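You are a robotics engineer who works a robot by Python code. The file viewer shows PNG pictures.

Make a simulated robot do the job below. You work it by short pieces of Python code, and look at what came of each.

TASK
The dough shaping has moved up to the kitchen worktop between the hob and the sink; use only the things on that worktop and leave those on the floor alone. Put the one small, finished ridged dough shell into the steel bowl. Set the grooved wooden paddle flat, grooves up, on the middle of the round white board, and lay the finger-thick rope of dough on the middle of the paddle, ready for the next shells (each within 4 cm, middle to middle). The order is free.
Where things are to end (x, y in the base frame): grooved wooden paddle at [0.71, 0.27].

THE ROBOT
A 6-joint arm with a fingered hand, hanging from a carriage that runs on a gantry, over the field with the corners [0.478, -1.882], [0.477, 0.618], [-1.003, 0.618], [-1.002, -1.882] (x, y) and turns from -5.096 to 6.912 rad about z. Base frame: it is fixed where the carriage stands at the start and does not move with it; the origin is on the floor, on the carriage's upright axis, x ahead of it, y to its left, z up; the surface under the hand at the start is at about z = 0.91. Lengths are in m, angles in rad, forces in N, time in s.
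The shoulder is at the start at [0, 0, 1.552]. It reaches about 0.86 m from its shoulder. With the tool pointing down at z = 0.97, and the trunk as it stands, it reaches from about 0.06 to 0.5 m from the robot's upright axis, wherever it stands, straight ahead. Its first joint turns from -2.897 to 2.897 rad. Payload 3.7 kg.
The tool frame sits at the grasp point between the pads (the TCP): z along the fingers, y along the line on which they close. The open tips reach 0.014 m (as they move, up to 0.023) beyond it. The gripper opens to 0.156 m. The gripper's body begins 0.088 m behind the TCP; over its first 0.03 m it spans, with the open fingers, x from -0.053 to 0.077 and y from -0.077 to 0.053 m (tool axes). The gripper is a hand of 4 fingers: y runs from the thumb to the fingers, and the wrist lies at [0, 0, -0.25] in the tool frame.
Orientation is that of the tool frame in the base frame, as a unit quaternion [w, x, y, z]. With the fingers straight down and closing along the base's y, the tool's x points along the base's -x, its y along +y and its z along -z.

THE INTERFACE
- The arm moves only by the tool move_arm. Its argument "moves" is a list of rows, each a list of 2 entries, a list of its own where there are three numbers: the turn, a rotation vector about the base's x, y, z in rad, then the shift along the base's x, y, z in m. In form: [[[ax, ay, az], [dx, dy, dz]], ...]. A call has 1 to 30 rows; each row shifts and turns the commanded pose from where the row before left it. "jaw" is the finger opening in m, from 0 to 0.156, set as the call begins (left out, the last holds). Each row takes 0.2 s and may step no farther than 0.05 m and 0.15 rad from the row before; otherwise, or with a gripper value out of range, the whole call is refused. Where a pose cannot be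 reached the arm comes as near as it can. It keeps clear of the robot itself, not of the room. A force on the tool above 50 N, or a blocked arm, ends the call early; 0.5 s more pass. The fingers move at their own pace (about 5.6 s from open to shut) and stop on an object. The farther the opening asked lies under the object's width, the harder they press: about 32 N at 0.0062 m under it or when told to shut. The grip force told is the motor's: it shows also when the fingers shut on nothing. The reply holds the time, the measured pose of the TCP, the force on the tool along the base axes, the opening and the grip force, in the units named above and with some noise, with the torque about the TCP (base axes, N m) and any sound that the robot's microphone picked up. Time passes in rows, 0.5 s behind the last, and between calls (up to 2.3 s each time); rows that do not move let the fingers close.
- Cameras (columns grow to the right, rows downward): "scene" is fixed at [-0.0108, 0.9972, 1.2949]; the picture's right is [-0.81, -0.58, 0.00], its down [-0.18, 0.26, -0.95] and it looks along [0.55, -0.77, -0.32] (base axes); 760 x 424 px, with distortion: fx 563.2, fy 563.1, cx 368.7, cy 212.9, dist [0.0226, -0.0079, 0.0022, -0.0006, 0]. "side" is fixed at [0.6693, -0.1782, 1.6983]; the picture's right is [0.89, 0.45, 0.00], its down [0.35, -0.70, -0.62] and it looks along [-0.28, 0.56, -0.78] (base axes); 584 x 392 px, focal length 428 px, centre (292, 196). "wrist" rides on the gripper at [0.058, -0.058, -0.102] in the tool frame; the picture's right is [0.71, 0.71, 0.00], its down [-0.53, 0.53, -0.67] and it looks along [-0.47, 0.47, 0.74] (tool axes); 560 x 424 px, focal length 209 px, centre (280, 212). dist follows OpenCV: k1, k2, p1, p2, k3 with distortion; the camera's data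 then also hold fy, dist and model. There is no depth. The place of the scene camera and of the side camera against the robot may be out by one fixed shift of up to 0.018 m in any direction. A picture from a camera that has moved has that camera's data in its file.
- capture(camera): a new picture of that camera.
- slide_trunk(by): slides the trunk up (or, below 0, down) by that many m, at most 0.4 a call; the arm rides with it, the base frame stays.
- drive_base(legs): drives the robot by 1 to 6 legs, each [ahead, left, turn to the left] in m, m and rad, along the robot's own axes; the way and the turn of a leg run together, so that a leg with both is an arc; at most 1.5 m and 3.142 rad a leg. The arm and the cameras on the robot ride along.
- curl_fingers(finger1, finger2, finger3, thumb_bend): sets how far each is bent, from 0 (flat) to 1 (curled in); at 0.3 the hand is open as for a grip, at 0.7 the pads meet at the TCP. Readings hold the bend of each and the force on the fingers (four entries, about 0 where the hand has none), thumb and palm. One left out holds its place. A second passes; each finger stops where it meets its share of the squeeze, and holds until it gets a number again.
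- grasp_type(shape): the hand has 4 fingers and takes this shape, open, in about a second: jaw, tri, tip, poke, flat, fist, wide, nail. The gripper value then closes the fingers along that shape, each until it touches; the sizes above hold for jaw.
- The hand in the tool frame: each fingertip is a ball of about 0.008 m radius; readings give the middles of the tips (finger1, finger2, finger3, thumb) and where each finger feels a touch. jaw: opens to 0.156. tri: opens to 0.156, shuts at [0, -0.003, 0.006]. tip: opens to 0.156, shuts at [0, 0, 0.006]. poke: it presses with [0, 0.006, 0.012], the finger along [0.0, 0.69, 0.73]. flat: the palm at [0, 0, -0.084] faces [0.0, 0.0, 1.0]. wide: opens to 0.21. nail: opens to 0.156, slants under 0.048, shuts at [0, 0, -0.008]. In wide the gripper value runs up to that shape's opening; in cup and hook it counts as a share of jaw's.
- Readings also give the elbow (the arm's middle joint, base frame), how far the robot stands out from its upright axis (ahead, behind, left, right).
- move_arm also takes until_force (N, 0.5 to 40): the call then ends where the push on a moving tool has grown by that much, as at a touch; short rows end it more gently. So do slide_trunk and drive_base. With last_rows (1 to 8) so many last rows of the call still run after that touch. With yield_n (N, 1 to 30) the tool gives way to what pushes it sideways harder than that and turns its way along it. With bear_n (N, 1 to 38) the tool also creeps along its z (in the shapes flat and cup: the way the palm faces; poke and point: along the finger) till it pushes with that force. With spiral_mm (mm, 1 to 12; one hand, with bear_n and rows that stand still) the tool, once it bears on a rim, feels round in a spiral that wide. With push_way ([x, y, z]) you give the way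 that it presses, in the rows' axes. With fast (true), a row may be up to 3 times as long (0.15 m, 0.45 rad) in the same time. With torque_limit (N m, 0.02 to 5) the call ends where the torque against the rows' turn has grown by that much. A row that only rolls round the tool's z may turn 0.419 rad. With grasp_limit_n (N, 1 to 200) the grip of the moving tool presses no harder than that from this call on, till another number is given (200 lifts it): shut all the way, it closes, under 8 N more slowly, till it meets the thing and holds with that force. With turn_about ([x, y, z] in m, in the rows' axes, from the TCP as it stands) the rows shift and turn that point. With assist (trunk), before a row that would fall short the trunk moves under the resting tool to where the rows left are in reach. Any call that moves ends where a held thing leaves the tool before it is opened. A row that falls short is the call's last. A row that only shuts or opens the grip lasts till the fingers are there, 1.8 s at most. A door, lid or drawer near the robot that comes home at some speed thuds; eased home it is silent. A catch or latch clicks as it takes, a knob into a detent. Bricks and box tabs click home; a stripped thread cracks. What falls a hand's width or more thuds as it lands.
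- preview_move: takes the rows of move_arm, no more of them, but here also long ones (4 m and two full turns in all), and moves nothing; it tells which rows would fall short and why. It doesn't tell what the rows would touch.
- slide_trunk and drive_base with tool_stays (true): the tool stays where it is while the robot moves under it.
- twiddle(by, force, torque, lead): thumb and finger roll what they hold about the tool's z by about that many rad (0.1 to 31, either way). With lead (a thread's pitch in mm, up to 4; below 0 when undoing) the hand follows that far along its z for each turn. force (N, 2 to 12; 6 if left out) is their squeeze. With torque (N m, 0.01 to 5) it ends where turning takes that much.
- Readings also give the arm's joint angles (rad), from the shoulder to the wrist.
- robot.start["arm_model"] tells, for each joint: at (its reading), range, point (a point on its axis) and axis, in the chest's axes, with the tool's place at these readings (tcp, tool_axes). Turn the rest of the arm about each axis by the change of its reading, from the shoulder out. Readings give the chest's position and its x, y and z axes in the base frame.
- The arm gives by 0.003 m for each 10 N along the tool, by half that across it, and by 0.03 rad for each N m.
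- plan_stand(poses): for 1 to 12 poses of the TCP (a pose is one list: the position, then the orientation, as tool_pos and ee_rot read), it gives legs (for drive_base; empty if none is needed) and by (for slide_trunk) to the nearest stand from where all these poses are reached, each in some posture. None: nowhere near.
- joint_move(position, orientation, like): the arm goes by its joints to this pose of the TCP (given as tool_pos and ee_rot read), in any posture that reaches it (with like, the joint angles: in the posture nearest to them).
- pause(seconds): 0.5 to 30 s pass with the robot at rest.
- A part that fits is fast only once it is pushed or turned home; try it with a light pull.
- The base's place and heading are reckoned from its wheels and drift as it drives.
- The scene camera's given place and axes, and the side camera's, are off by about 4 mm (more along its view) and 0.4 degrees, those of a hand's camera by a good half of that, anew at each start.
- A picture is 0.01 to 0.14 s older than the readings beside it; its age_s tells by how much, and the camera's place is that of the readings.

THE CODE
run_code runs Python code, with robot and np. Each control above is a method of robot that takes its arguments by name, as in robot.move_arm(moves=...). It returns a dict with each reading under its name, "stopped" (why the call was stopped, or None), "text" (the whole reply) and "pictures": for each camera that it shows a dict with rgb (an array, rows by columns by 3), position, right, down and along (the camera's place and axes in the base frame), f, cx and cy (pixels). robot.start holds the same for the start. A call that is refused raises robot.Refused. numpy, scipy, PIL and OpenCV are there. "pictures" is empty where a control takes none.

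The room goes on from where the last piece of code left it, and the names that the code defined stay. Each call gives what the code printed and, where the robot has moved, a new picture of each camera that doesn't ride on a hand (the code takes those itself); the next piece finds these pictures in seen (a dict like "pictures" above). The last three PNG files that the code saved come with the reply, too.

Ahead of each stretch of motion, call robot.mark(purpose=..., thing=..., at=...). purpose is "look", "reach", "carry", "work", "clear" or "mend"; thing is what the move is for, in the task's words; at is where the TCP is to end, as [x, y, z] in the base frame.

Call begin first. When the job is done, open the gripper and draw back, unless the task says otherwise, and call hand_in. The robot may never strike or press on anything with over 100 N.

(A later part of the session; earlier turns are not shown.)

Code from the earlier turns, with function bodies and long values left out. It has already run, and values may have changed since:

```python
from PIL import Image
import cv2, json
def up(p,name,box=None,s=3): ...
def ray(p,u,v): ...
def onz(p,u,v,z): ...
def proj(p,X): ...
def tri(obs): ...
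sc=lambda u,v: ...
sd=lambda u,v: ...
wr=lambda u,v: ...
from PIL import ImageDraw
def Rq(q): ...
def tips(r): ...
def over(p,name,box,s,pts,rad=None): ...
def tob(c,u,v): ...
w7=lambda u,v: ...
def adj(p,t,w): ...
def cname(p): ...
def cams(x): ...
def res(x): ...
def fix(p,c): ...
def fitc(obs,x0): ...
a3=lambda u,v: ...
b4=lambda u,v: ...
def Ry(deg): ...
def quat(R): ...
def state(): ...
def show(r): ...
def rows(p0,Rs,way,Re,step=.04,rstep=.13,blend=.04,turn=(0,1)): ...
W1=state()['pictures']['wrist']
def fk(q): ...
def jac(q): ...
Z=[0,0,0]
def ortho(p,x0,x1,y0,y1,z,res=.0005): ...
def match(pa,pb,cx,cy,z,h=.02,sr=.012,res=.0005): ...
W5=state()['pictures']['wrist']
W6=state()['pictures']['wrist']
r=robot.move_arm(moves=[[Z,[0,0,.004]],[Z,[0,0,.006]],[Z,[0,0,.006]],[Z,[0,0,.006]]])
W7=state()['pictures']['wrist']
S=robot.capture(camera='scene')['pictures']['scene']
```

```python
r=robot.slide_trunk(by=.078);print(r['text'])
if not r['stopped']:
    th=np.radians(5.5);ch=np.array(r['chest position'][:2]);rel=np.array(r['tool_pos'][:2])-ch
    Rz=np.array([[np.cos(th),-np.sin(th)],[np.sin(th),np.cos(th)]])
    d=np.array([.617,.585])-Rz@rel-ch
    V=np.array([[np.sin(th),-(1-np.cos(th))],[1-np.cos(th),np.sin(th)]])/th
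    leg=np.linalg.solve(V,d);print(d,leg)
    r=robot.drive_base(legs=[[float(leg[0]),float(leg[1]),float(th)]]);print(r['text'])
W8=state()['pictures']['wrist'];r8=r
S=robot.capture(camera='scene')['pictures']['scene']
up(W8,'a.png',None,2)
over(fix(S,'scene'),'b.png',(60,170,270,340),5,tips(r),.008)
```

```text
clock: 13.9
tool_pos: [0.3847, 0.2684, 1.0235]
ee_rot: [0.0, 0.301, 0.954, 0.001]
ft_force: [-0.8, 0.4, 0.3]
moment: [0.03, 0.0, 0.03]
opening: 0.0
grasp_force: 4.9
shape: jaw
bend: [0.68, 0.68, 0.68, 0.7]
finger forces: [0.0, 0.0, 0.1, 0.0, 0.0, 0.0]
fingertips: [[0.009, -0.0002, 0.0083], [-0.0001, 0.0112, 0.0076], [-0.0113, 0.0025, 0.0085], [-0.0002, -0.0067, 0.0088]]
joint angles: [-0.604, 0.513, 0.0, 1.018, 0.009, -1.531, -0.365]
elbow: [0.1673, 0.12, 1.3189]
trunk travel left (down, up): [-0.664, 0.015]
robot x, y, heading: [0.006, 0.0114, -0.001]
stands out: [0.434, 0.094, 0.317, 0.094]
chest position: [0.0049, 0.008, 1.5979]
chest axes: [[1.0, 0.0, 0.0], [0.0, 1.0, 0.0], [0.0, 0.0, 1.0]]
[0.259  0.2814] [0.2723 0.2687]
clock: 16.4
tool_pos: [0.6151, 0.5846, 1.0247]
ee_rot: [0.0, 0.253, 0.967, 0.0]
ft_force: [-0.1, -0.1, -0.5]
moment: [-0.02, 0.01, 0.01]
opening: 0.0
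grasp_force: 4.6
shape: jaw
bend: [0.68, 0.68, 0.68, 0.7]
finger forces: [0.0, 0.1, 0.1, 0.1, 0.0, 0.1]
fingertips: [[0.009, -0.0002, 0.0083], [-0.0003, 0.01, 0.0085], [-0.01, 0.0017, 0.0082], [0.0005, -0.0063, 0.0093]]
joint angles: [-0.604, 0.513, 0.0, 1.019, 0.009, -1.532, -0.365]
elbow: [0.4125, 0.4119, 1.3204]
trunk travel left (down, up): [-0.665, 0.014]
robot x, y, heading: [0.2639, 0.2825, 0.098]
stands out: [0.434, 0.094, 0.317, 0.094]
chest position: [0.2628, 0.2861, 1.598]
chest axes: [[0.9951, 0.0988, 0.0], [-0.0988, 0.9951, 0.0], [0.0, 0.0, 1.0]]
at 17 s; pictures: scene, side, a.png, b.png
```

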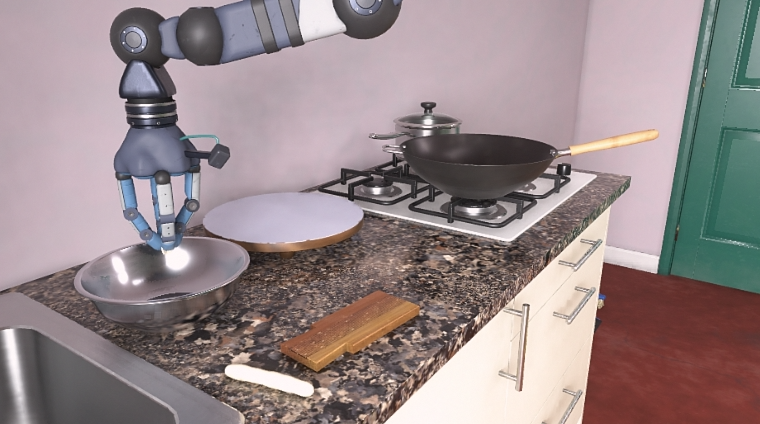

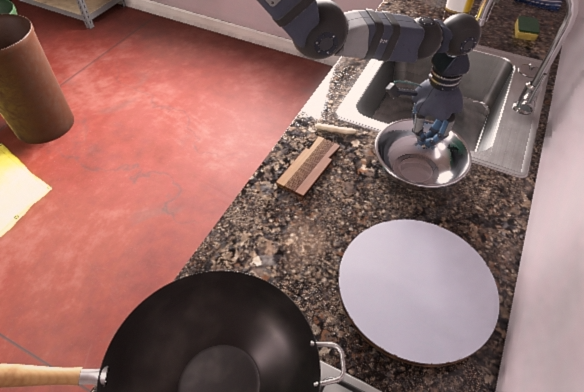

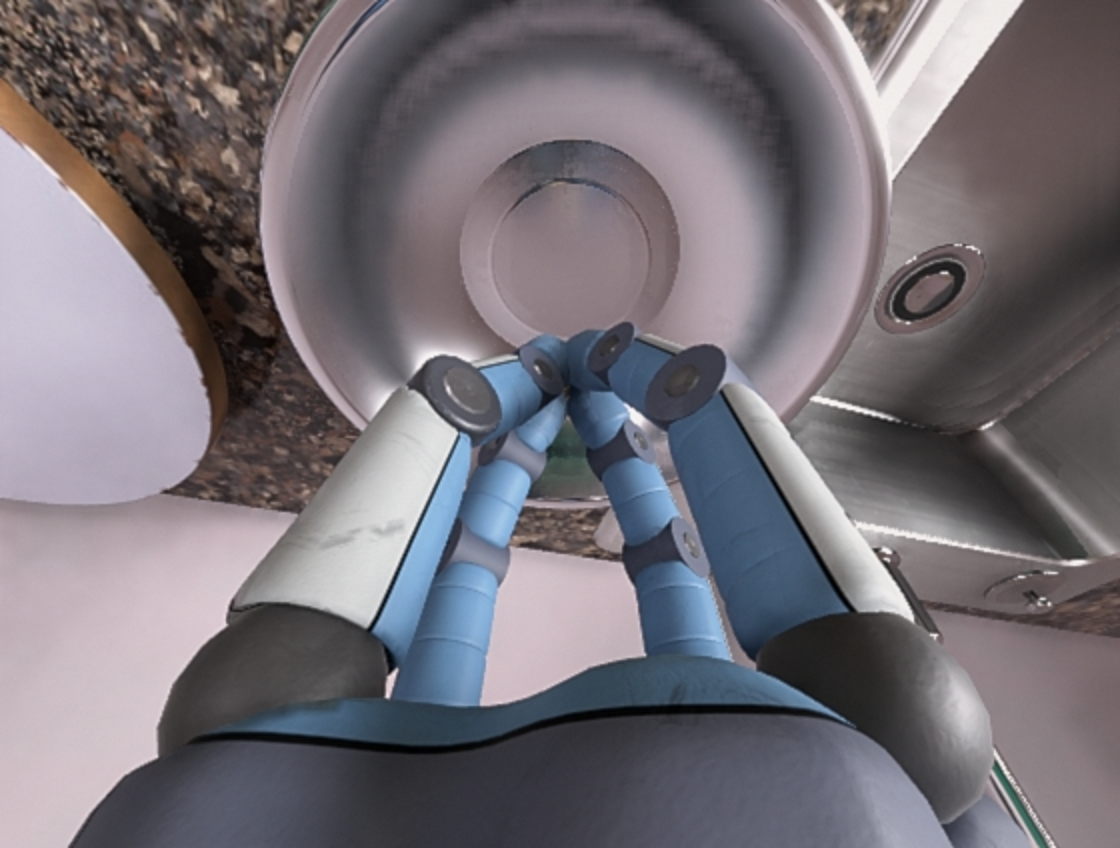

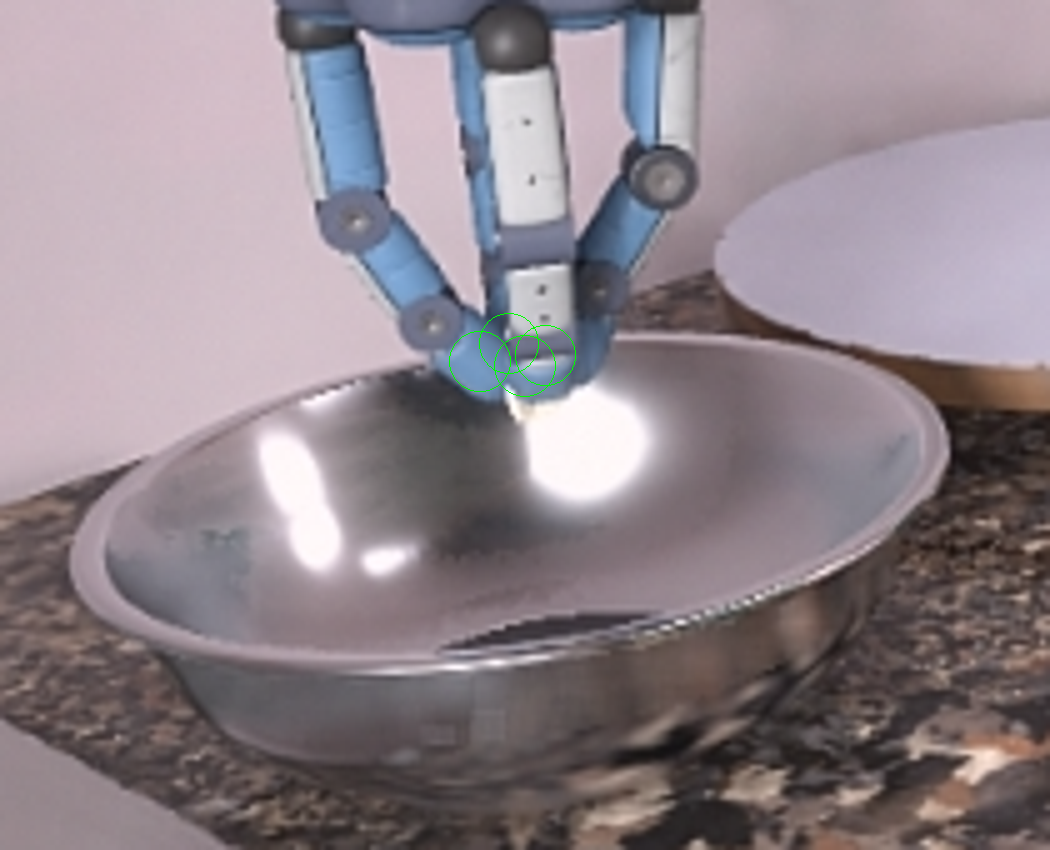

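```python
r=robot.slide_trunk(by=-.074);print(r['tool_pos'],r['ft_force'],r['stopped'],r['text'][-200:])
if not r['stopped']:
    r=robot.move_arm(moves=[[Z,[0,0,-.007]],[Z,[0,0,-.006]]],until_force=3);print(r['text'])
    robot.mark(purpose='clear',thing='ridged dough shell',at=[.60,.58,1.02])
    r=robot.move_arm(moves=[[Z,Z]]*2,jaw=.04);print(r['text'])
W9=state()['pictures']['wrist'];r9=r
up(W9,'a.png',None,2)
```

```text
[0.6148, 0.584, 0.9503] [0.1, -0.4, 0.6] None ot x, y, heading: [0.2642, 0.2829, 0.098]
stands out: [0.433, 0.094, 0.317, 0.094]
chest position: [0.2614, 0.2857, 1.5245]
chest axes: [[0.9951, 0.0988, 0.0], [-0.0988, 0.9951, 0.0], [0.0, 0.0, 1.0]]
clock: 19.3
tool_pos: [0.6155, 0.5846, 0.9366]
ee_rot: [-0.001, 0.253, 0.967, 0.001]
ft_force: [-0.2, 0.5, 1.0]
moment: [-0.04, 0.0, 0.02]
opening: 0.0
grasp_force: 4.8
shape: jaw
bend: [0.68, 0.68, 0.68, 0.7]
finger forces: [0.0, 0.1, 0.1, 0.0, 0.0, 0.1]
fingertips: [[0.009, -0.0002, 0.0083], [0.0006, 0.0098, 0.0081], [-0.01, 0.0017, 0.0082], [0.0005, -0.0063, 0.0093]]
joint angles: [-0.6, 0.524, 0.0, 0.953, -0.014, -1.475, -0.346]
elbow: [0.4181, 0.4167, 1.248]
joints allow a turn about the tool's z of: [3.316, -2.618]
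trunk travel left (down, up): [-0.591, 0.088]
robot x, y, heading: [0.2642, 0.2829, 0.098]
stands out: [0.434, 0.094, 0.316, 0.094]
chest position: [0.2614, 0.2857, 1.5245]
chest axes: [[0.9951, 0.0988, 0.0], [-0.0988, 0.9951, 0.0], [0.0, 0.0, 1.0]]
clock: 20.4
tool_pos: [0.6153, 0.5845, 0.9363]
ee_rot: [-0.001, 0.253, 0.967, 0.001]
ft_force: [-0.4, 1.0, -0.4]
mean force: [0.02, 0.24, 0.38]
moment: [0.02, 0.0, 0.03]
opening: 0.0413
grasp_force: 0.0
shape: jaw
bend: [0.6, 0.6, 0.6, 0.59]
finger forces: [0.0, 0.1, 0.0, 0.1, 0.0, 0.1]
fingertips: [[0.0281, 0.0003, 0.0056], [0.0, 0.0276, 0.0058], [-0.0285, 0.0002, 0.0063], [0.0008, -0.0278, 0.0055]]
joint angles: [-0.6, 0.522, 0.0, 0.953, -0.014, -1.475, -0.346]
elbow: [0.4181, 0.4167, 1.248]
joints allow a turn about the tool's z of: [3.316, -2.618]
trunk travel left (down, up): [-0.591, 0.088]
robot x, y, heading: [0.2642, 0.2829, 0.098]
stands out: [0.442, 0.094, 0.323, 0.094]
chest position: [0.2614, 0.2857, 1.5245]
chest axes: [[0.9951, 0.0988, 0.0], [-0.0988, 0.9951, 0.0], [0.0, 0.0, 1.0]]
at 20 s; pictures: scene, side, a.png
```

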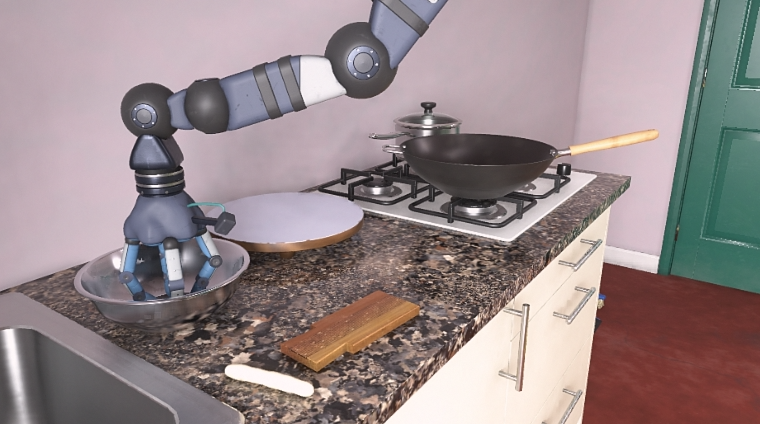

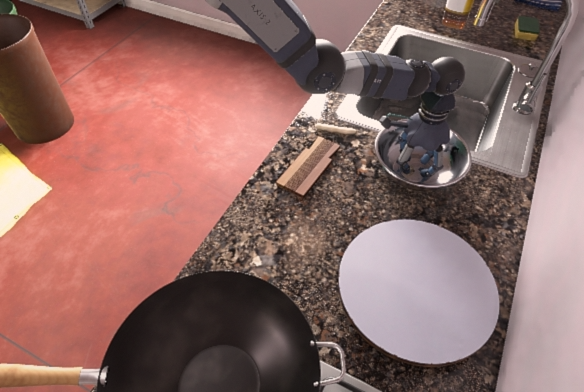

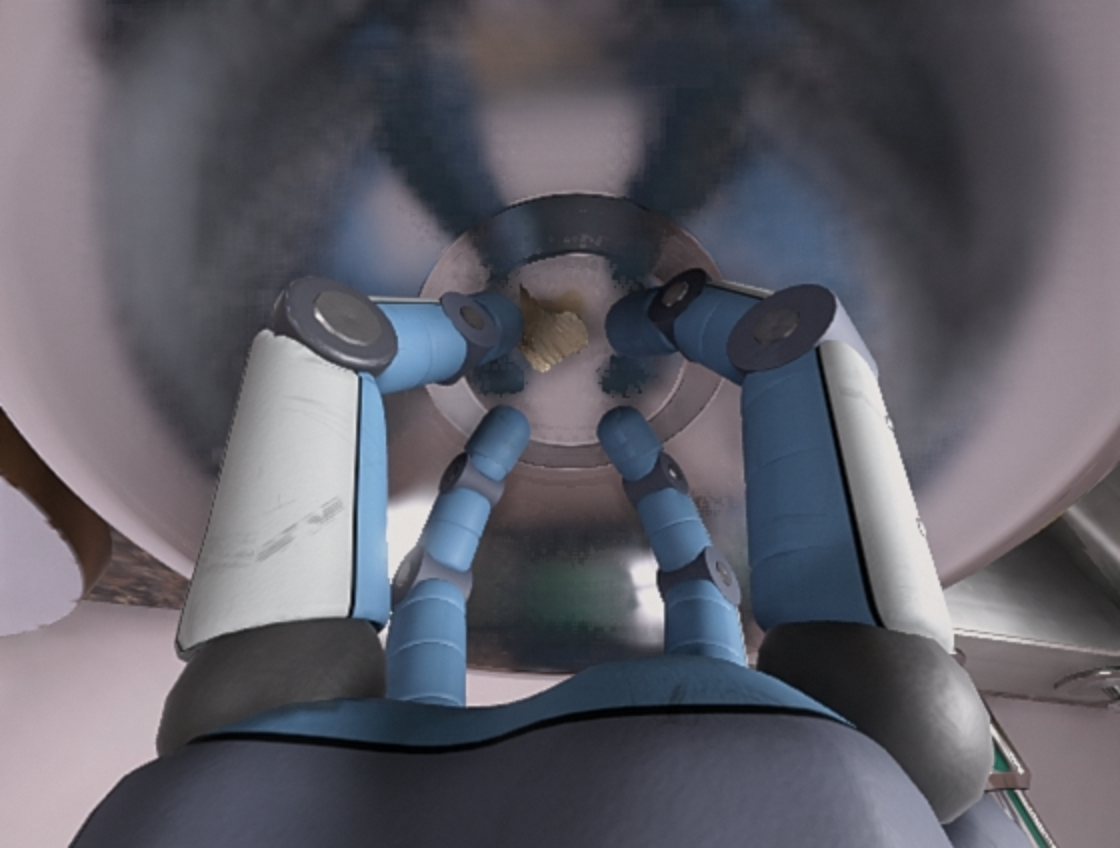

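```python
W10=state()['pictures']['wrist']
g=(255*(W10['rgb']/255.)**.6).astype('u1')
up(g,'a.png',(245,135,315,200),14)
up(seen['side'],'b.png',(370,110,475,195),9)
```

```text
at 20 s; pictures: a.png, b.png
```

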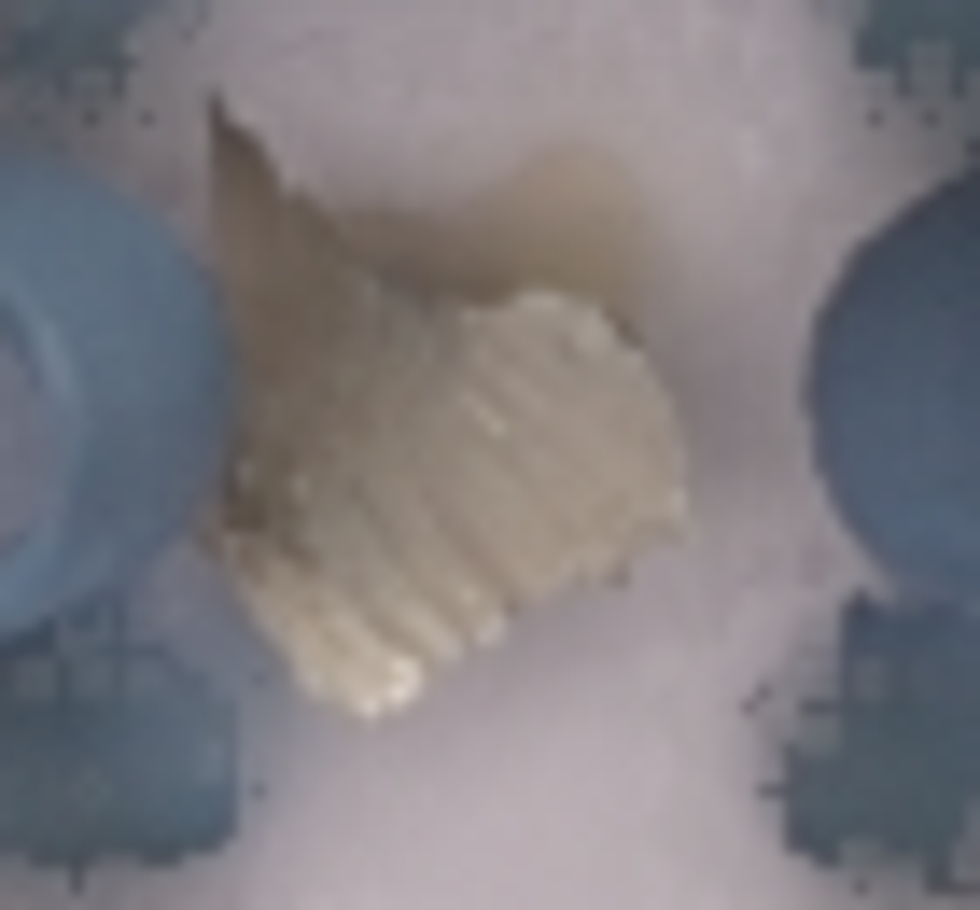

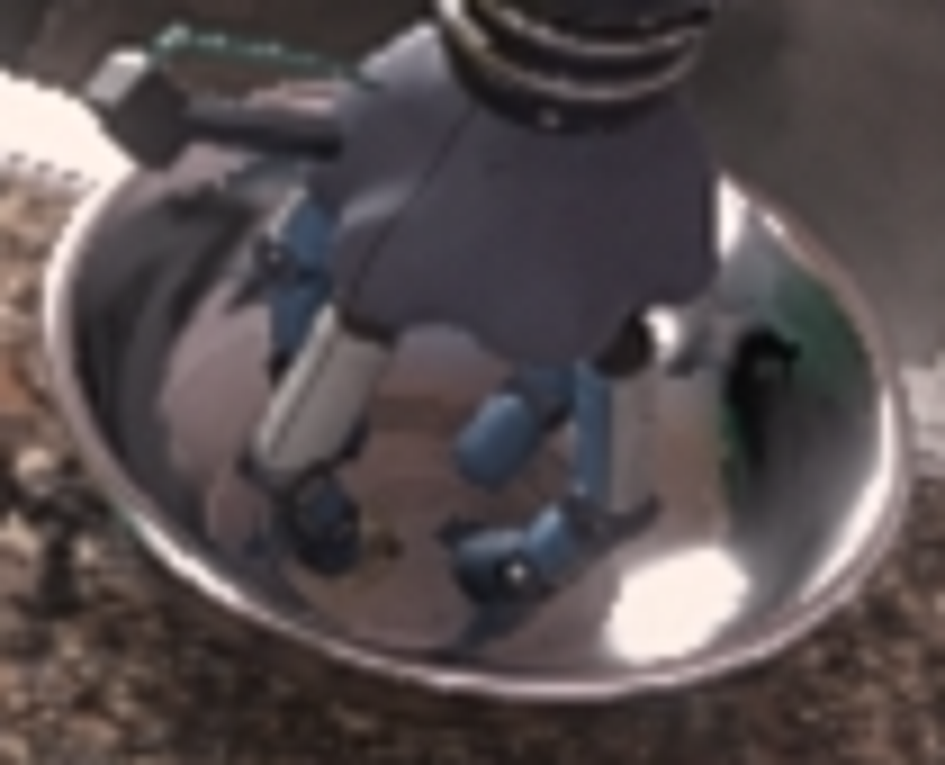

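```python
m=rows(r9['tool_pos'],Rq(r9['ee_rot']),[[.614,.584,1.0],[.595,.575,1.02]],Ry(-33),step=.03,blend=.02)
print(len(m),robot.preview_move(moves=m)['text'])
r=robot.move_arm(moves=m,jaw=.14);print(r['text'])
W11=state()['pictures']['wrist'];r11=r
up(W11,'a.png',None,2)
up(W11,'b.png',(230,100,330,200),9)
m=rows(r['tool_pos'],Rq(r['ee_rot']),[[.40,.485,1.011],[.3785,.461,.965]],Ry(-50.7),step=.04,blend=.03)
print(len(m),robot.preview_move(moves=m)['text'])
```

```text
6 every row is in reach
fingertips at the last pose, as now bent (base frame): [[0.571, 0.589, 1.014], [0.61, 0.598, 1.014], [0.618, 0.559, 1.015], [0.579, 0.551, 1.015]]
clock: 22.1
tool_pos: [0.5948, 0.5741, 1.0204]
ee_rot: [-0.001, 0.282, 0.959, -0.001]
ft_force: [-0.5, -0.3, -0.9]
moment: [-0.01, -0.01, -0.02]
opening: 0.1266
grasp_force: 0.1
shape: jaw
bend: [0.36, 0.36, 0.36, 0.38]
finger forces: [0.0, 0.1, 0.0, 0.0, 0.1, 0.0]
fingertips: [[0.0746, 0.0002, 0.0061], [0.0002, 0.0744, 0.0069], [-0.0751, -0.0002, 0.0062], [0.0003, -0.075, 0.0063]]
joint angles: [-0.616, 0.435, 0.0, 1.414, 0.003, -1.85, -0.288]
elbow: [0.3939, 0.4027, 1.2316]
joints allow a turn about the tool's z of: [3.316, -2.618]
trunk travel left (down, up): [-0.591, 0.088]
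robot x, y, heading: [0.2642, 0.2829, 0.098]
stands out: [0.434, 0.094, 0.329, 0.094]
chest position: [0.2614, 0.2857, 1.5245]
chest axes: [[0.9951, 0.0988, 0.0], [-0.0988, 0.9951, 0.0], [0.0, 0.0, 1.0]]
9 every row is in reach
fingertips at the last pose, as now bent (base frame): [[0.329, 0.522, 0.959], [0.438, 0.51, 0.958], [0.427, 0.401, 0.958], [0.318, 0.412, 0.959]]
at 22 s; pictures: scene, side, a.png, b.png
```

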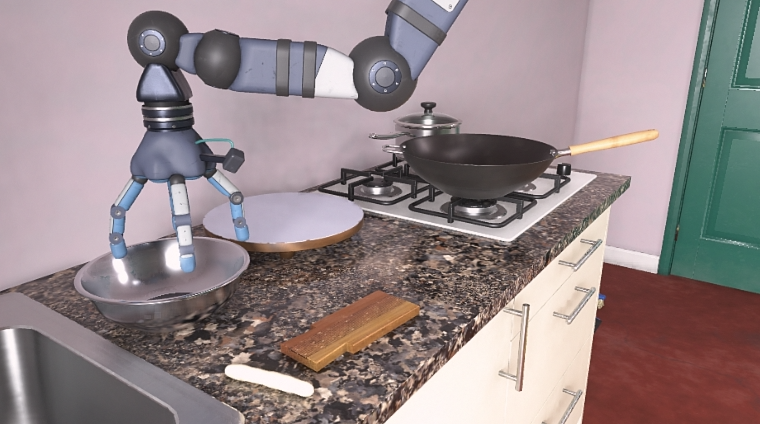

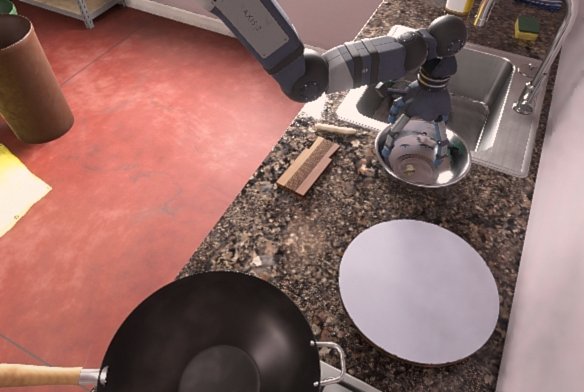

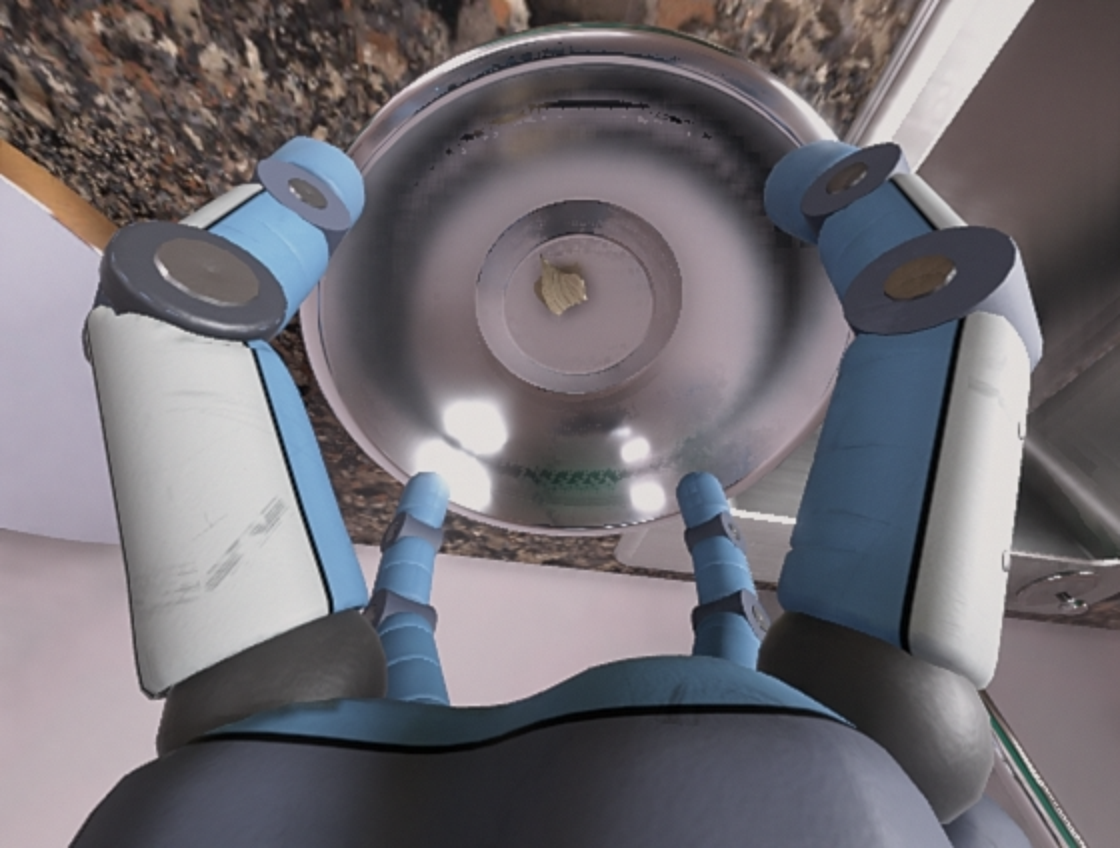

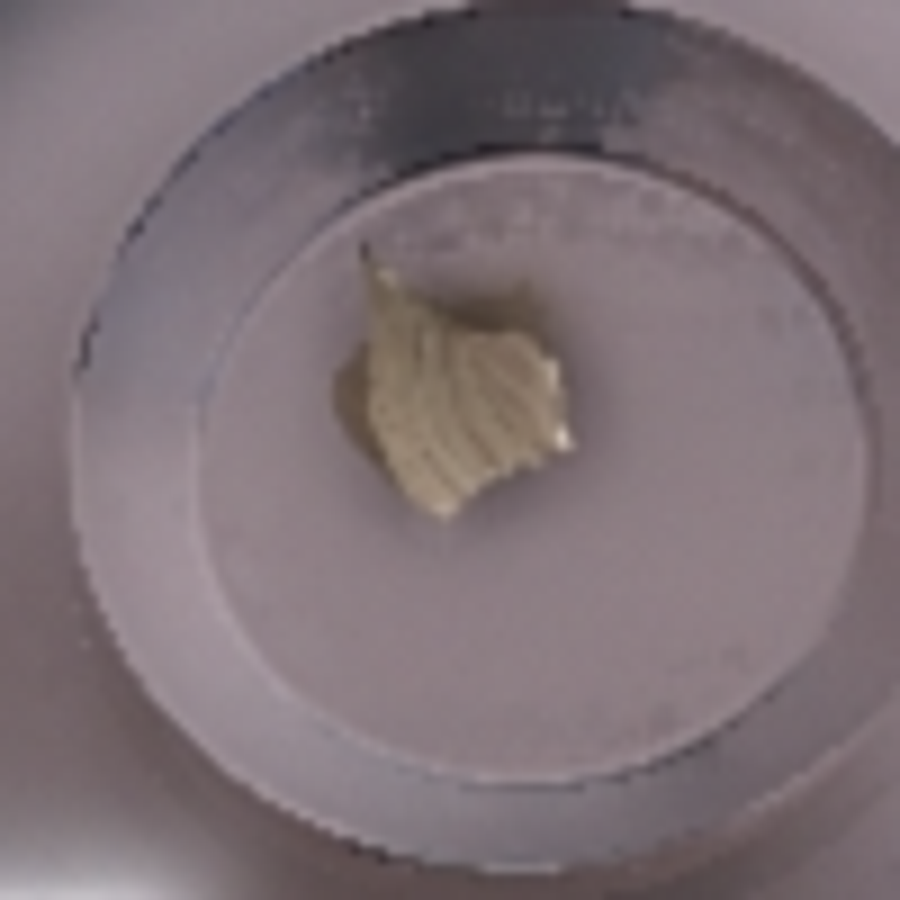

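```python
robot.mark(purpose='reach',thing='grooved wooden paddle',at=[.378,.462,.927])
m=rows(r['tool_pos'],Rq(r['ee_rot']),[[.40,.485,1.011],[.378,.461,.955]],Ry(-50.7),step=.04,blend=.03)
r=robot.move_arm(moves=m);print(r['text'])
W12=state()['pictures']['wrist'];r12=r
up(W12,'a.png',None,2)
def omark(p,box,z,res,pts,name,rad=.0094):
    im=Image.fromarray(ortho(p,*box,z,res));d=ImageDraw.Draw(im)
    for X in pts:
        u,v=(X[0]-box[0])/res,(box[3]-X[1])/res;R=rad/res;d.ellipse((u-R,v-R,u+R,v+R),outline=(0,255,0))
    im.save(name)
omark(W12,(.28,.48,.36,.60),.922,.00025,list(tips(r))+[r['tool_pos']],'b.png')
for c in[(.31,.46),(.46,.45),(.5,.45)]: print(c,match(W1,W12,*c,.91,h=.015))
```

```text
clock: 24.7
tool_pos: [0.378, 0.4603, 0.9548]
ee_rot: [0.003, 0.43, 0.903, 0.0]
ft_force: [-0.1, 0.3, -0.4]
moment: [0.01, 0.01, -0.01]
opening: 0.1391
grasp_force: 0.1
shape: jaw
bend: [0.34, 0.34, 0.34, 0.35]
finger forces: [0.0, 0.1, 0.1, 0.1, 0.0, 0.1]
fingertips: [[0.0772, 0.0002, 0.0061], [0.0004, 0.0784, 0.0072], [-0.0776, 0.0006, 0.0069], [0.0002, -0.079, 0.0064]]
joint angles: [-0.888, -0.274, 0.0, 2.042, -0.026, -1.768, 0.333]
elbow: [0.2309, 0.2389, 1.188]
joints allow a turn about the tool's z of: [2.618, -3.316]
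trunk travel left (down, up): [-0.591, 0.088]
robot x, y, heading: [0.2642, 0.2829, 0.098]
stands out: [0.289, 0.105, 0.244, 0.116]
chest position: [0.2614, 0.2857, 1.5245]
chest axes: [[0.9951, 0.0988, 0.0], [-0.0988, 0.9951, 0.0], [0.0, 0.0, 1.0]]
(0.31, 0.46) (array([-0.0001,  0.0013], dtype=float32), 0.994749903678894)
(0.46, 0.45) (array([0.0013, 0.0013], dtype=float32), 0.9676921963691711)
(0.5, 0.45) (array([0.0016, 0.0014], dtype=float32), 0.9789861440658569)
at 25 s; pictures: scene, side, a.png, b.png
```

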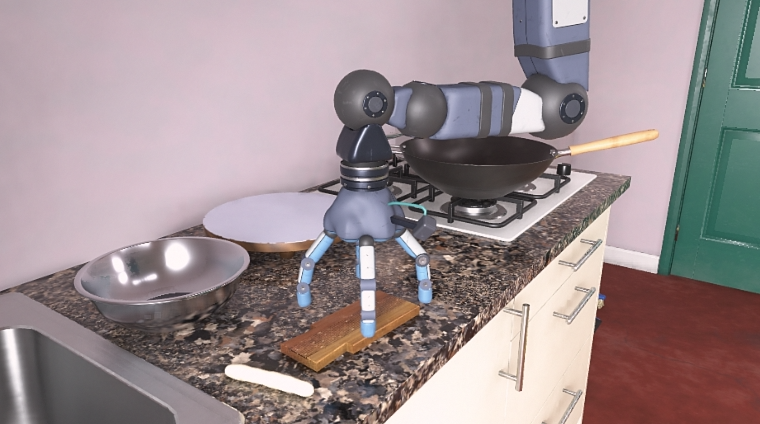

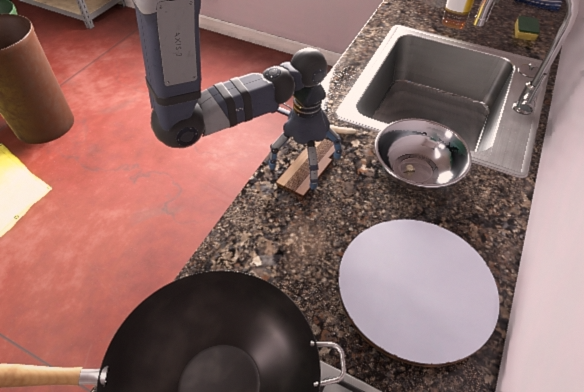

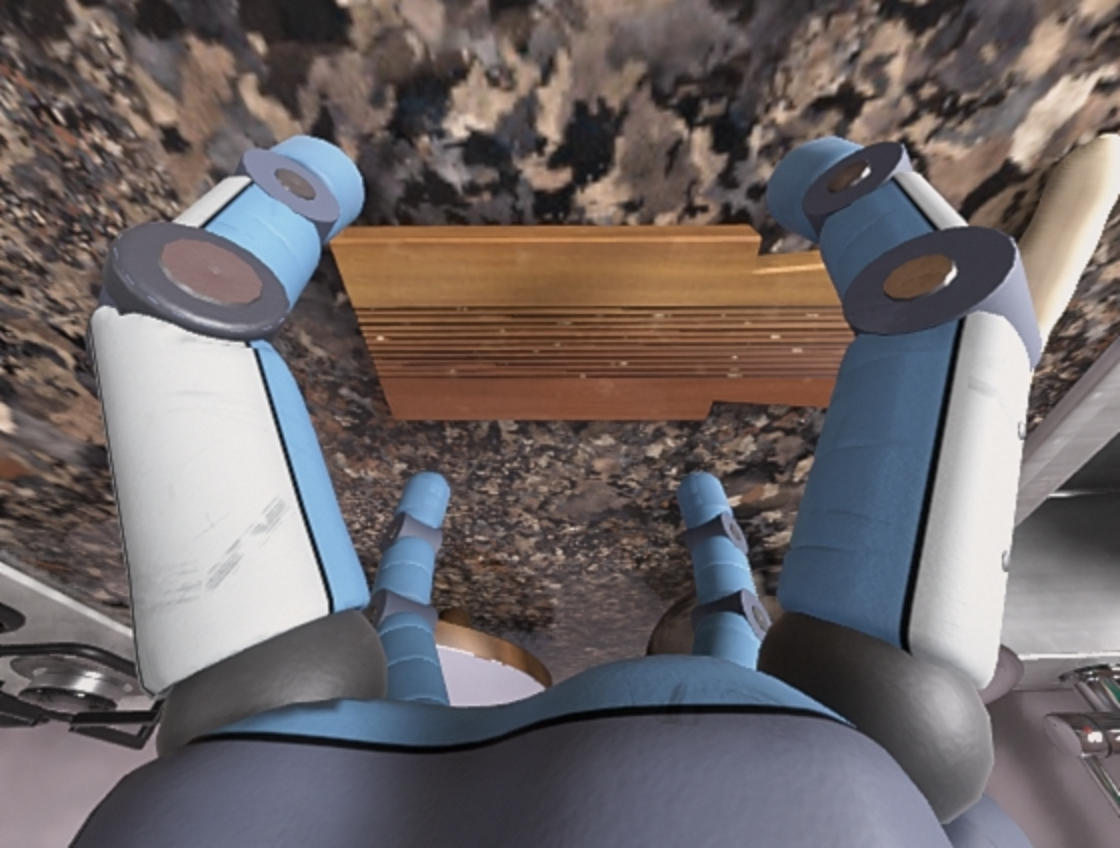

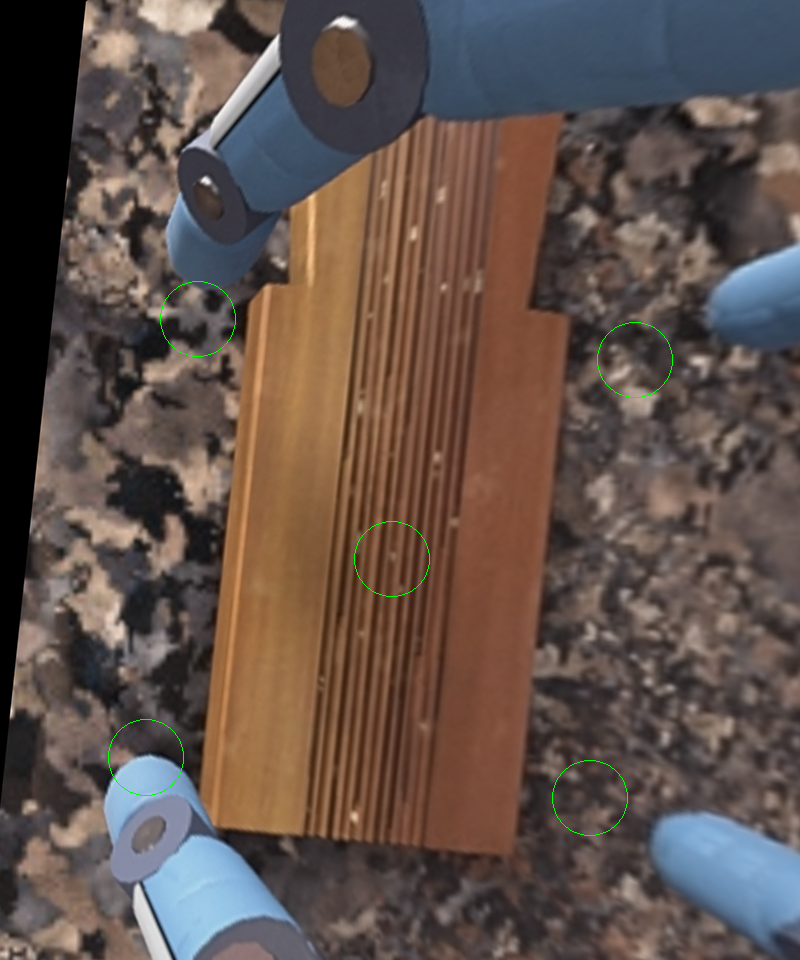

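```python
m=rows(r['tool_pos'],Ry(-50.7),[[.3787,.4635,.927]],Ry(-50.7),step=.012)
r=robot.move_arm(moves=m);print(r['tool_pos'],r['ft_force'],r['stopped'])
r=robot.move_arm(moves=[[Z,Z]]*4,jaw=.10,grasp_limit_n=12);print(r['text'])
W13=state()['pictures']['wrist'];r13=r
up(W13,'a.png',None,2)
S=robot.capture(camera='scene')['pictures']['scene']
up(S,'b.png',(260,250,450,390),5)
```

```text
[0.3781, 0.4646, 0.9285] [0.5, -0.1, -0.2] None
clock: 28.3
tool_pos: [0.3785, 0.4643, 0.9287]
ee_rot: [0.002, 0.43, 0.903, 0.002]
ft_force: [0.4, 0.2, -0.8]
mean force: [0.17, 0.03, 0.09]
moment: [0.02, -0.02, 0.02]
opening: 0.1023
grasp_force: 11.4
shape: jaw
bend: [0.45, 0.45, 0.45, 0.43]
finger forces: [10.5, 10.1, 10.3, 0.0, 9.3, 0.0]
fingertips: [[0.0584, -0.004, 0.0057], [-0.0043, 0.0565, 0.0065], [-0.0556, 0.0027, 0.0063], [-0.0005, -0.0625, 0.007]]
touch: [[0.0544, -0.0011, 0.0056], [0.0006, 0.0525, 0.007], [-0.0534, -0.0008, 0.0064], [-0.0037, -0.0602, 0.0057]]
joint angles: [-0.885, -0.265, 0.0, 1.932, -0.051, -1.665, 0.353]
elbow: [0.2326, 0.2401, 1.189]
joints allow a turn about the tool's z of: [2.618, -3.316]
trunk travel left (down, up): [-0.591, 0.088]
robot x, y, heading: [0.2642, 0.2829, 0.098]
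stands out: [0.289, 0.101, 0.24, 0.11]
chest position: [0.2614, 0.2857, 1.5245]
chest axes: [[0.9951, 0.0988, 0.0], [-0.0988, 0.9951, 0.0], [0.0, 0.0, 1.0]]
at 28 s; pictures: scene, side, a.png, b.png
```

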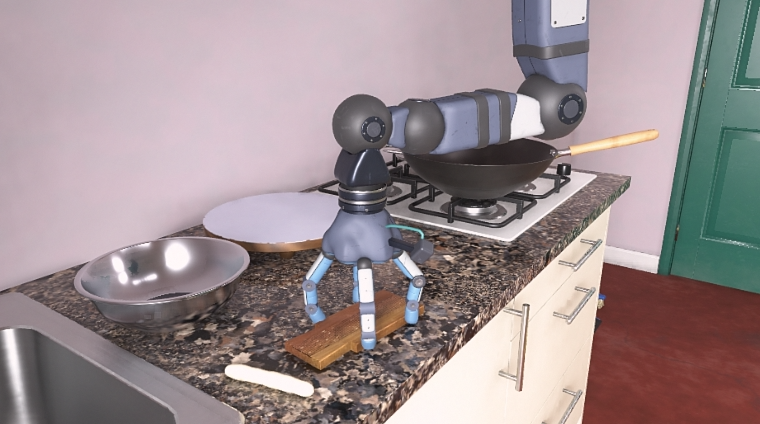

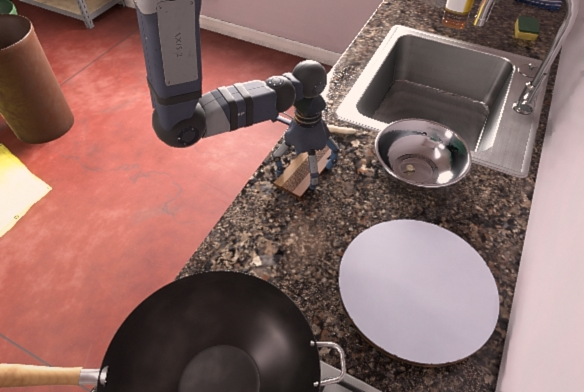

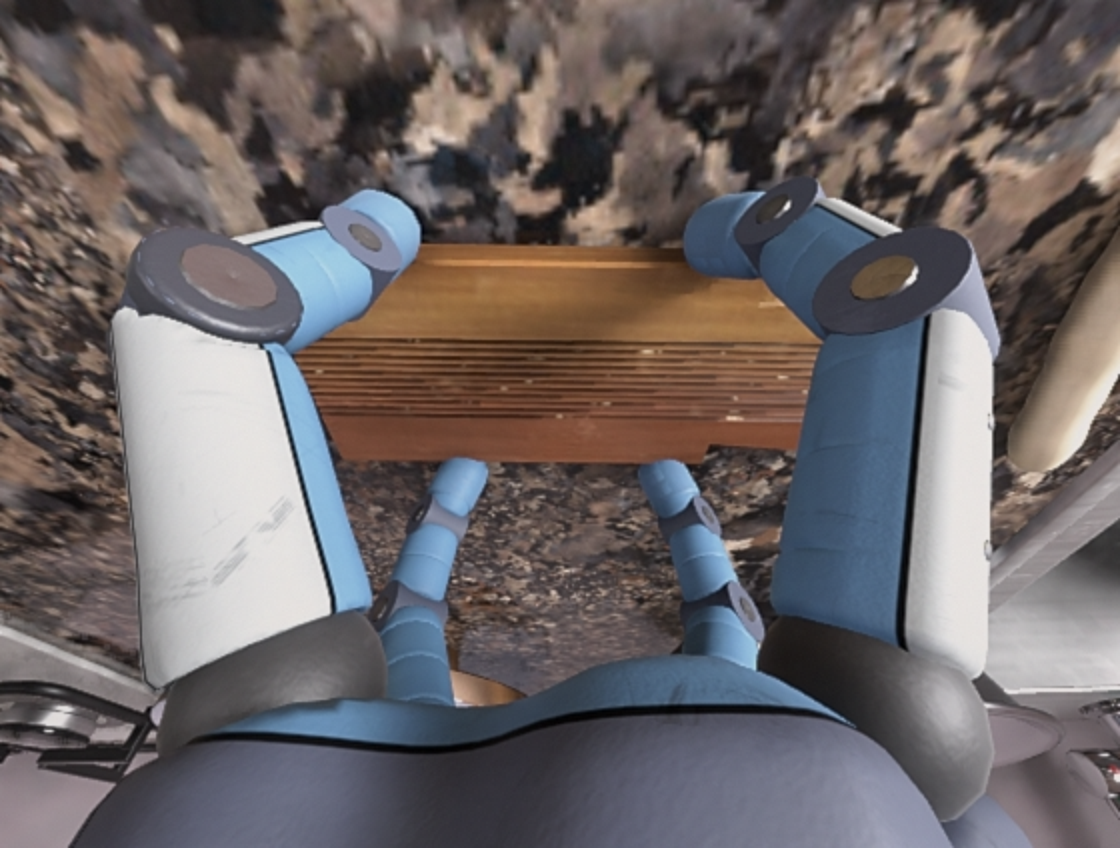

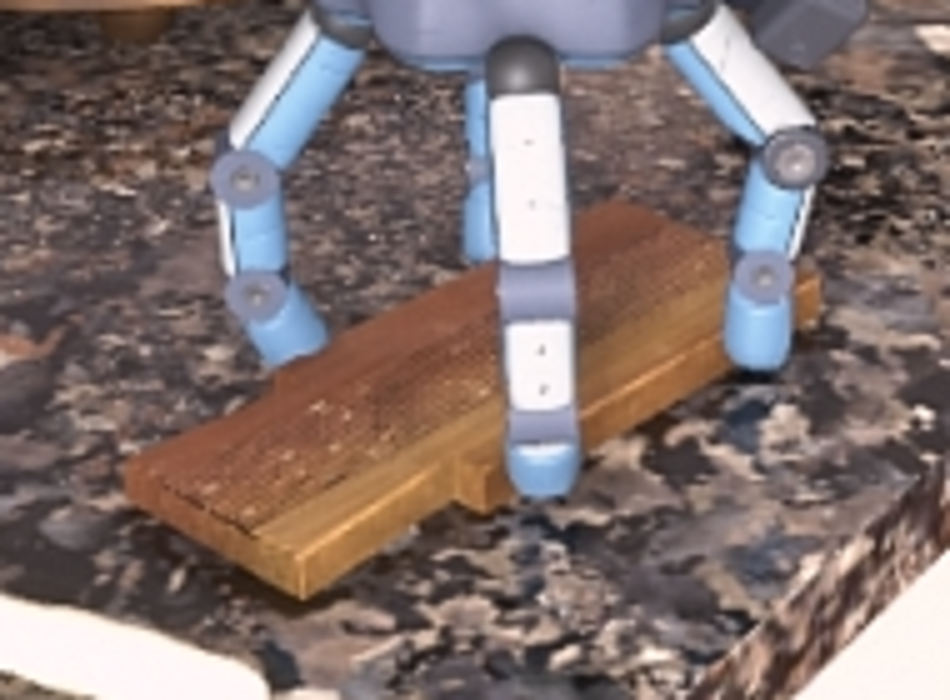

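```python
robot.mark(purpose='carry',thing='grooved wooden paddle',at=[.706,.252,.969])
r=robot.move_arm(moves=[[Z,[0,0,.004]],[Z,[0,0,.008]],[Z,[.001,-.001,.008]]]);print(r['text'])
W14=state()['pictures']['wrist'];r14=r
up(W14,'a.png',None,2)
S=robot.capture(camera='scene')['pictures']['scene']
up(S,'b.png',(260,250,450,390),5)
g=lambda p:cv2.cvtColor(p['rgb'],cv2.COLOR_RGB2GRAY).astype('f4')
print(cv2.phaseCorrelate(g(W13)[150:225,195:375],g(W14)[150:225,195:375]))
for u,v in[(342,459),(703,464)]:print(onz(W13,u/2-.5,v/2-.5,.923))
```

```text
clock: 29.4
tool_pos: [0.3811, 0.4637, 0.9465]
ee_rot: [0.002, 0.43, 0.903, 0.001]
ft_force: [0.3, 0.0, -0.9]
moment: [-0.01, -0.02, 0.0]
opening: 0.103
grasp_force: 12.4
shape: jaw
bend: [0.45, 0.45, 0.45, 0.43]
finger forces: [13.1, 12.0, 11.1, 0.0, 10.1, 0.0]
fingertips: [[0.0584, -0.004, 0.0057], [-0.0043, 0.0565, 0.0065], [-0.0577, 0.0019, 0.0073], [-0.0005, -0.0625, 0.007]]
touch: [[0.0545, -0.0007, 0.0074], [0.0002, 0.0538, 0.0075], [-0.0532, -0.0005, 0.0073], [-0.0036, -0.0603, 0.0067]]
joint angles: [-0.883, -0.265, 0.0, 2.005, -0.028, -1.738, 0.33]
elbow: [0.2326, 0.2401, 1.189]
joints allow a turn about the tool's z of: [2.618, -3.316]
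trunk travel left (down, up): [-0.591, 0.088]
robot x, y, heading: [0.2642, 0.2829, 0.098]
stands out: [0.289, 0.103, 0.239, 0.112]
chest position: [0.2614, 0.2856, 1.5244]
chest axes: [[0.9951, 0.0988, 0.0], [-0.0988, 0.9951, 0.0], [0.0, 0.0, 1.0]]
((0.15050865644577982, 0.453785842875547), 0.7067848138455991)
[0.4017 0.3806 0.923 ]
[0.4186 0.5141 0.923 ]
at 29 s; pictures: scene, side, a.png, b.png
```

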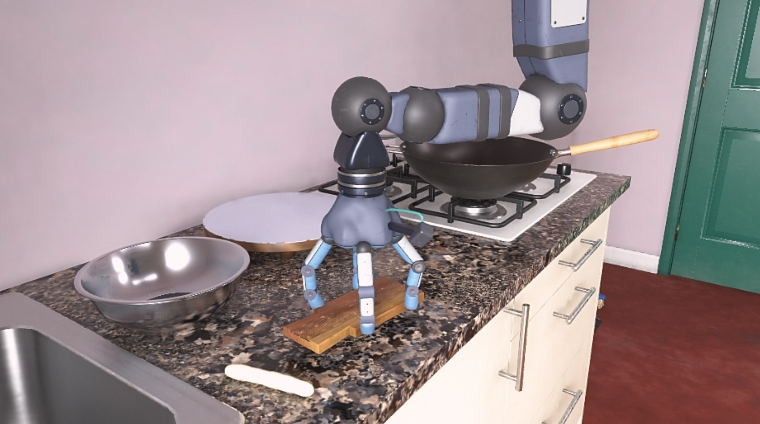

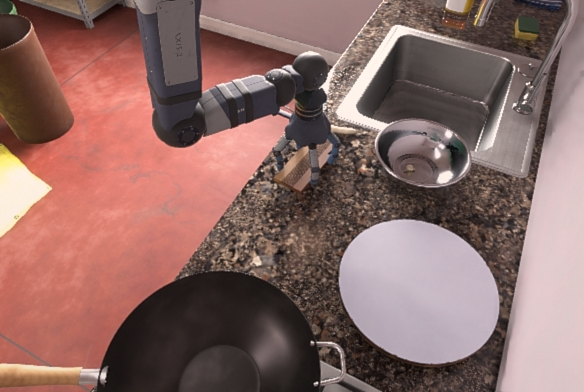

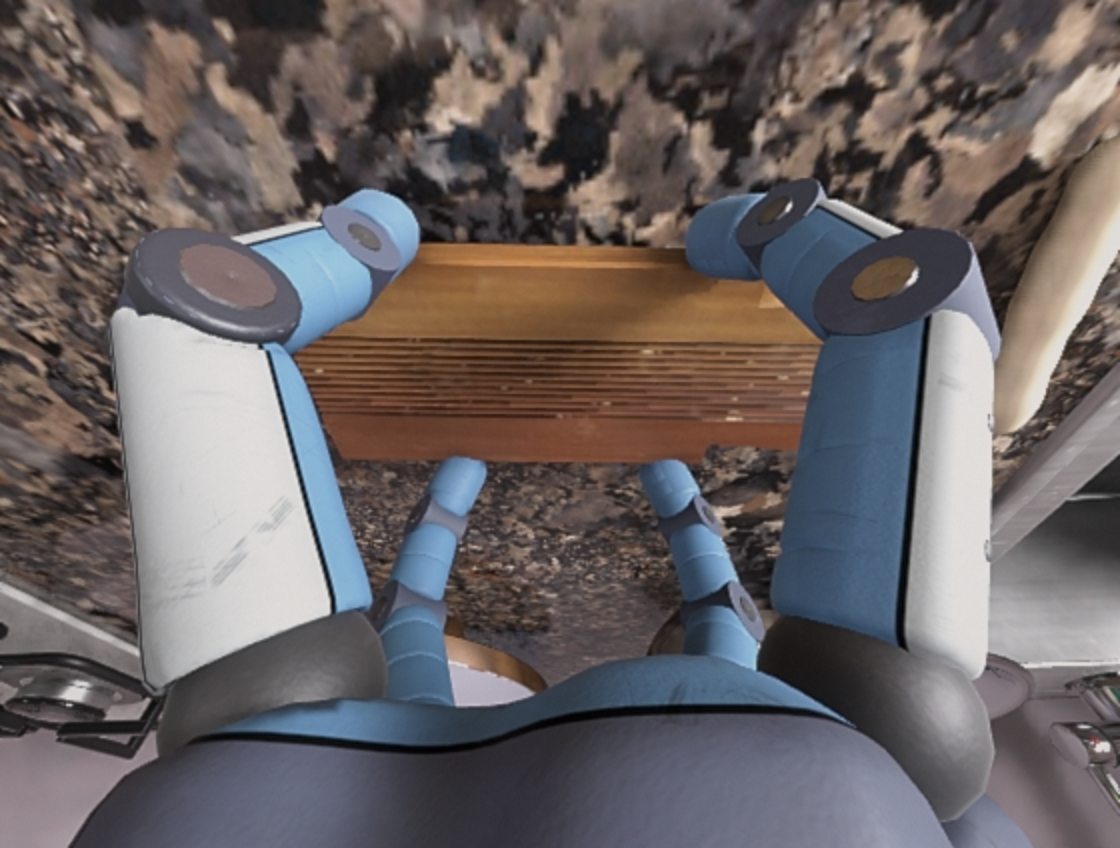

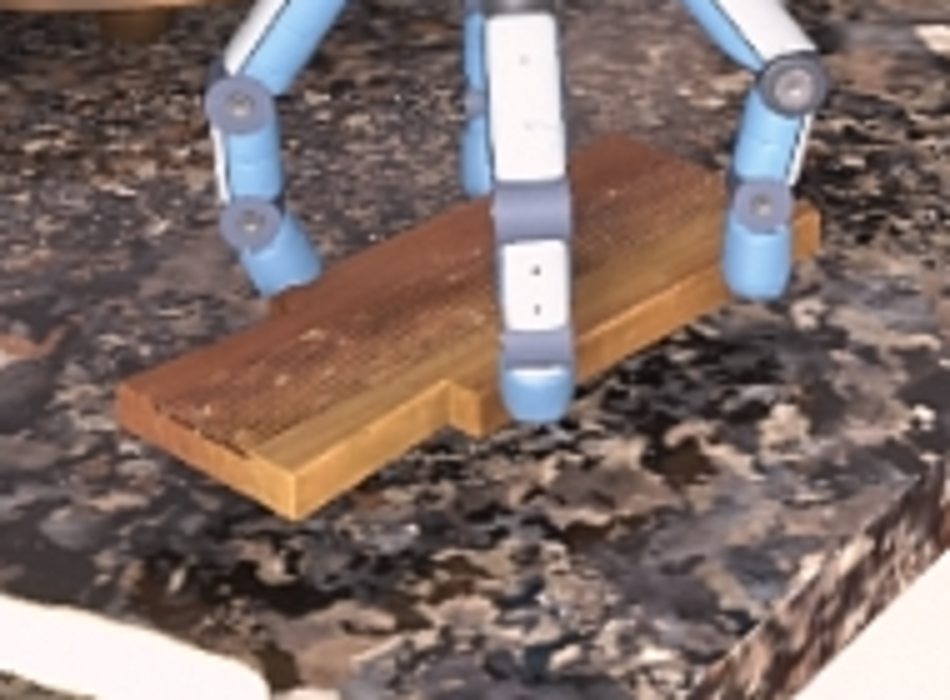

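```python
def pshift(A,B,u,v,hw=25,hh=8,sr=4):
    hp=lambda p:cv2.GaussianBlur(g(p),(0,0),1.)-cv2.GaussianBlur(g(p),(0,0),5)
    a=hp(A)[v-hh:v+hh,u-hw:u+hw];b=hp(B)[v-hh-sr:v+hh+sr,u-hw:u+hw]
    M=cv2.matchTemplate(b,a,cv2.TM_CCOEFF_NORMED)[:,0];j=M.argmax()
    return round(float(j-sr+.5*(M[j-1]-M[j+1])/(M[j-1]-2*M[j]+M[j+1])),2)
W15=state()['pictures']['wrist']
pp=[(230,170),(350,173),(230,207),(350,210),(280,131)]
print([pshift(W13,W14,*p) for p in pp]);print([pshift(W14,W15,*p) for p in pp])
r=robot.pause(seconds=.5);W16=state()['pictures']['wrist'];print(r['clock'],r['touch'],r['finger forces'],r['opening'])
print([pshift(W15,W16,*p) for p in pp])
```

```text
[-0.22, 0.06, -0.16, -0.01, -0.11]
[-0.03, -0.03, -0.01, 0.02, 0.11]
29.9 [[0.0542, -0.0009, 0.007], [-0.0003, 0.0539, 0.0074], [-0.0532, -0.0016, 0.0069], [-0.0038, -0.0602, 0.0065]] [13.7, 12.4, 11.4, 0.0, 10.2, 0.1] 0.1029
[0.08, 0.25, 0.02, -0.17, 0.31]
at 30 s; pictures: scene, side
```

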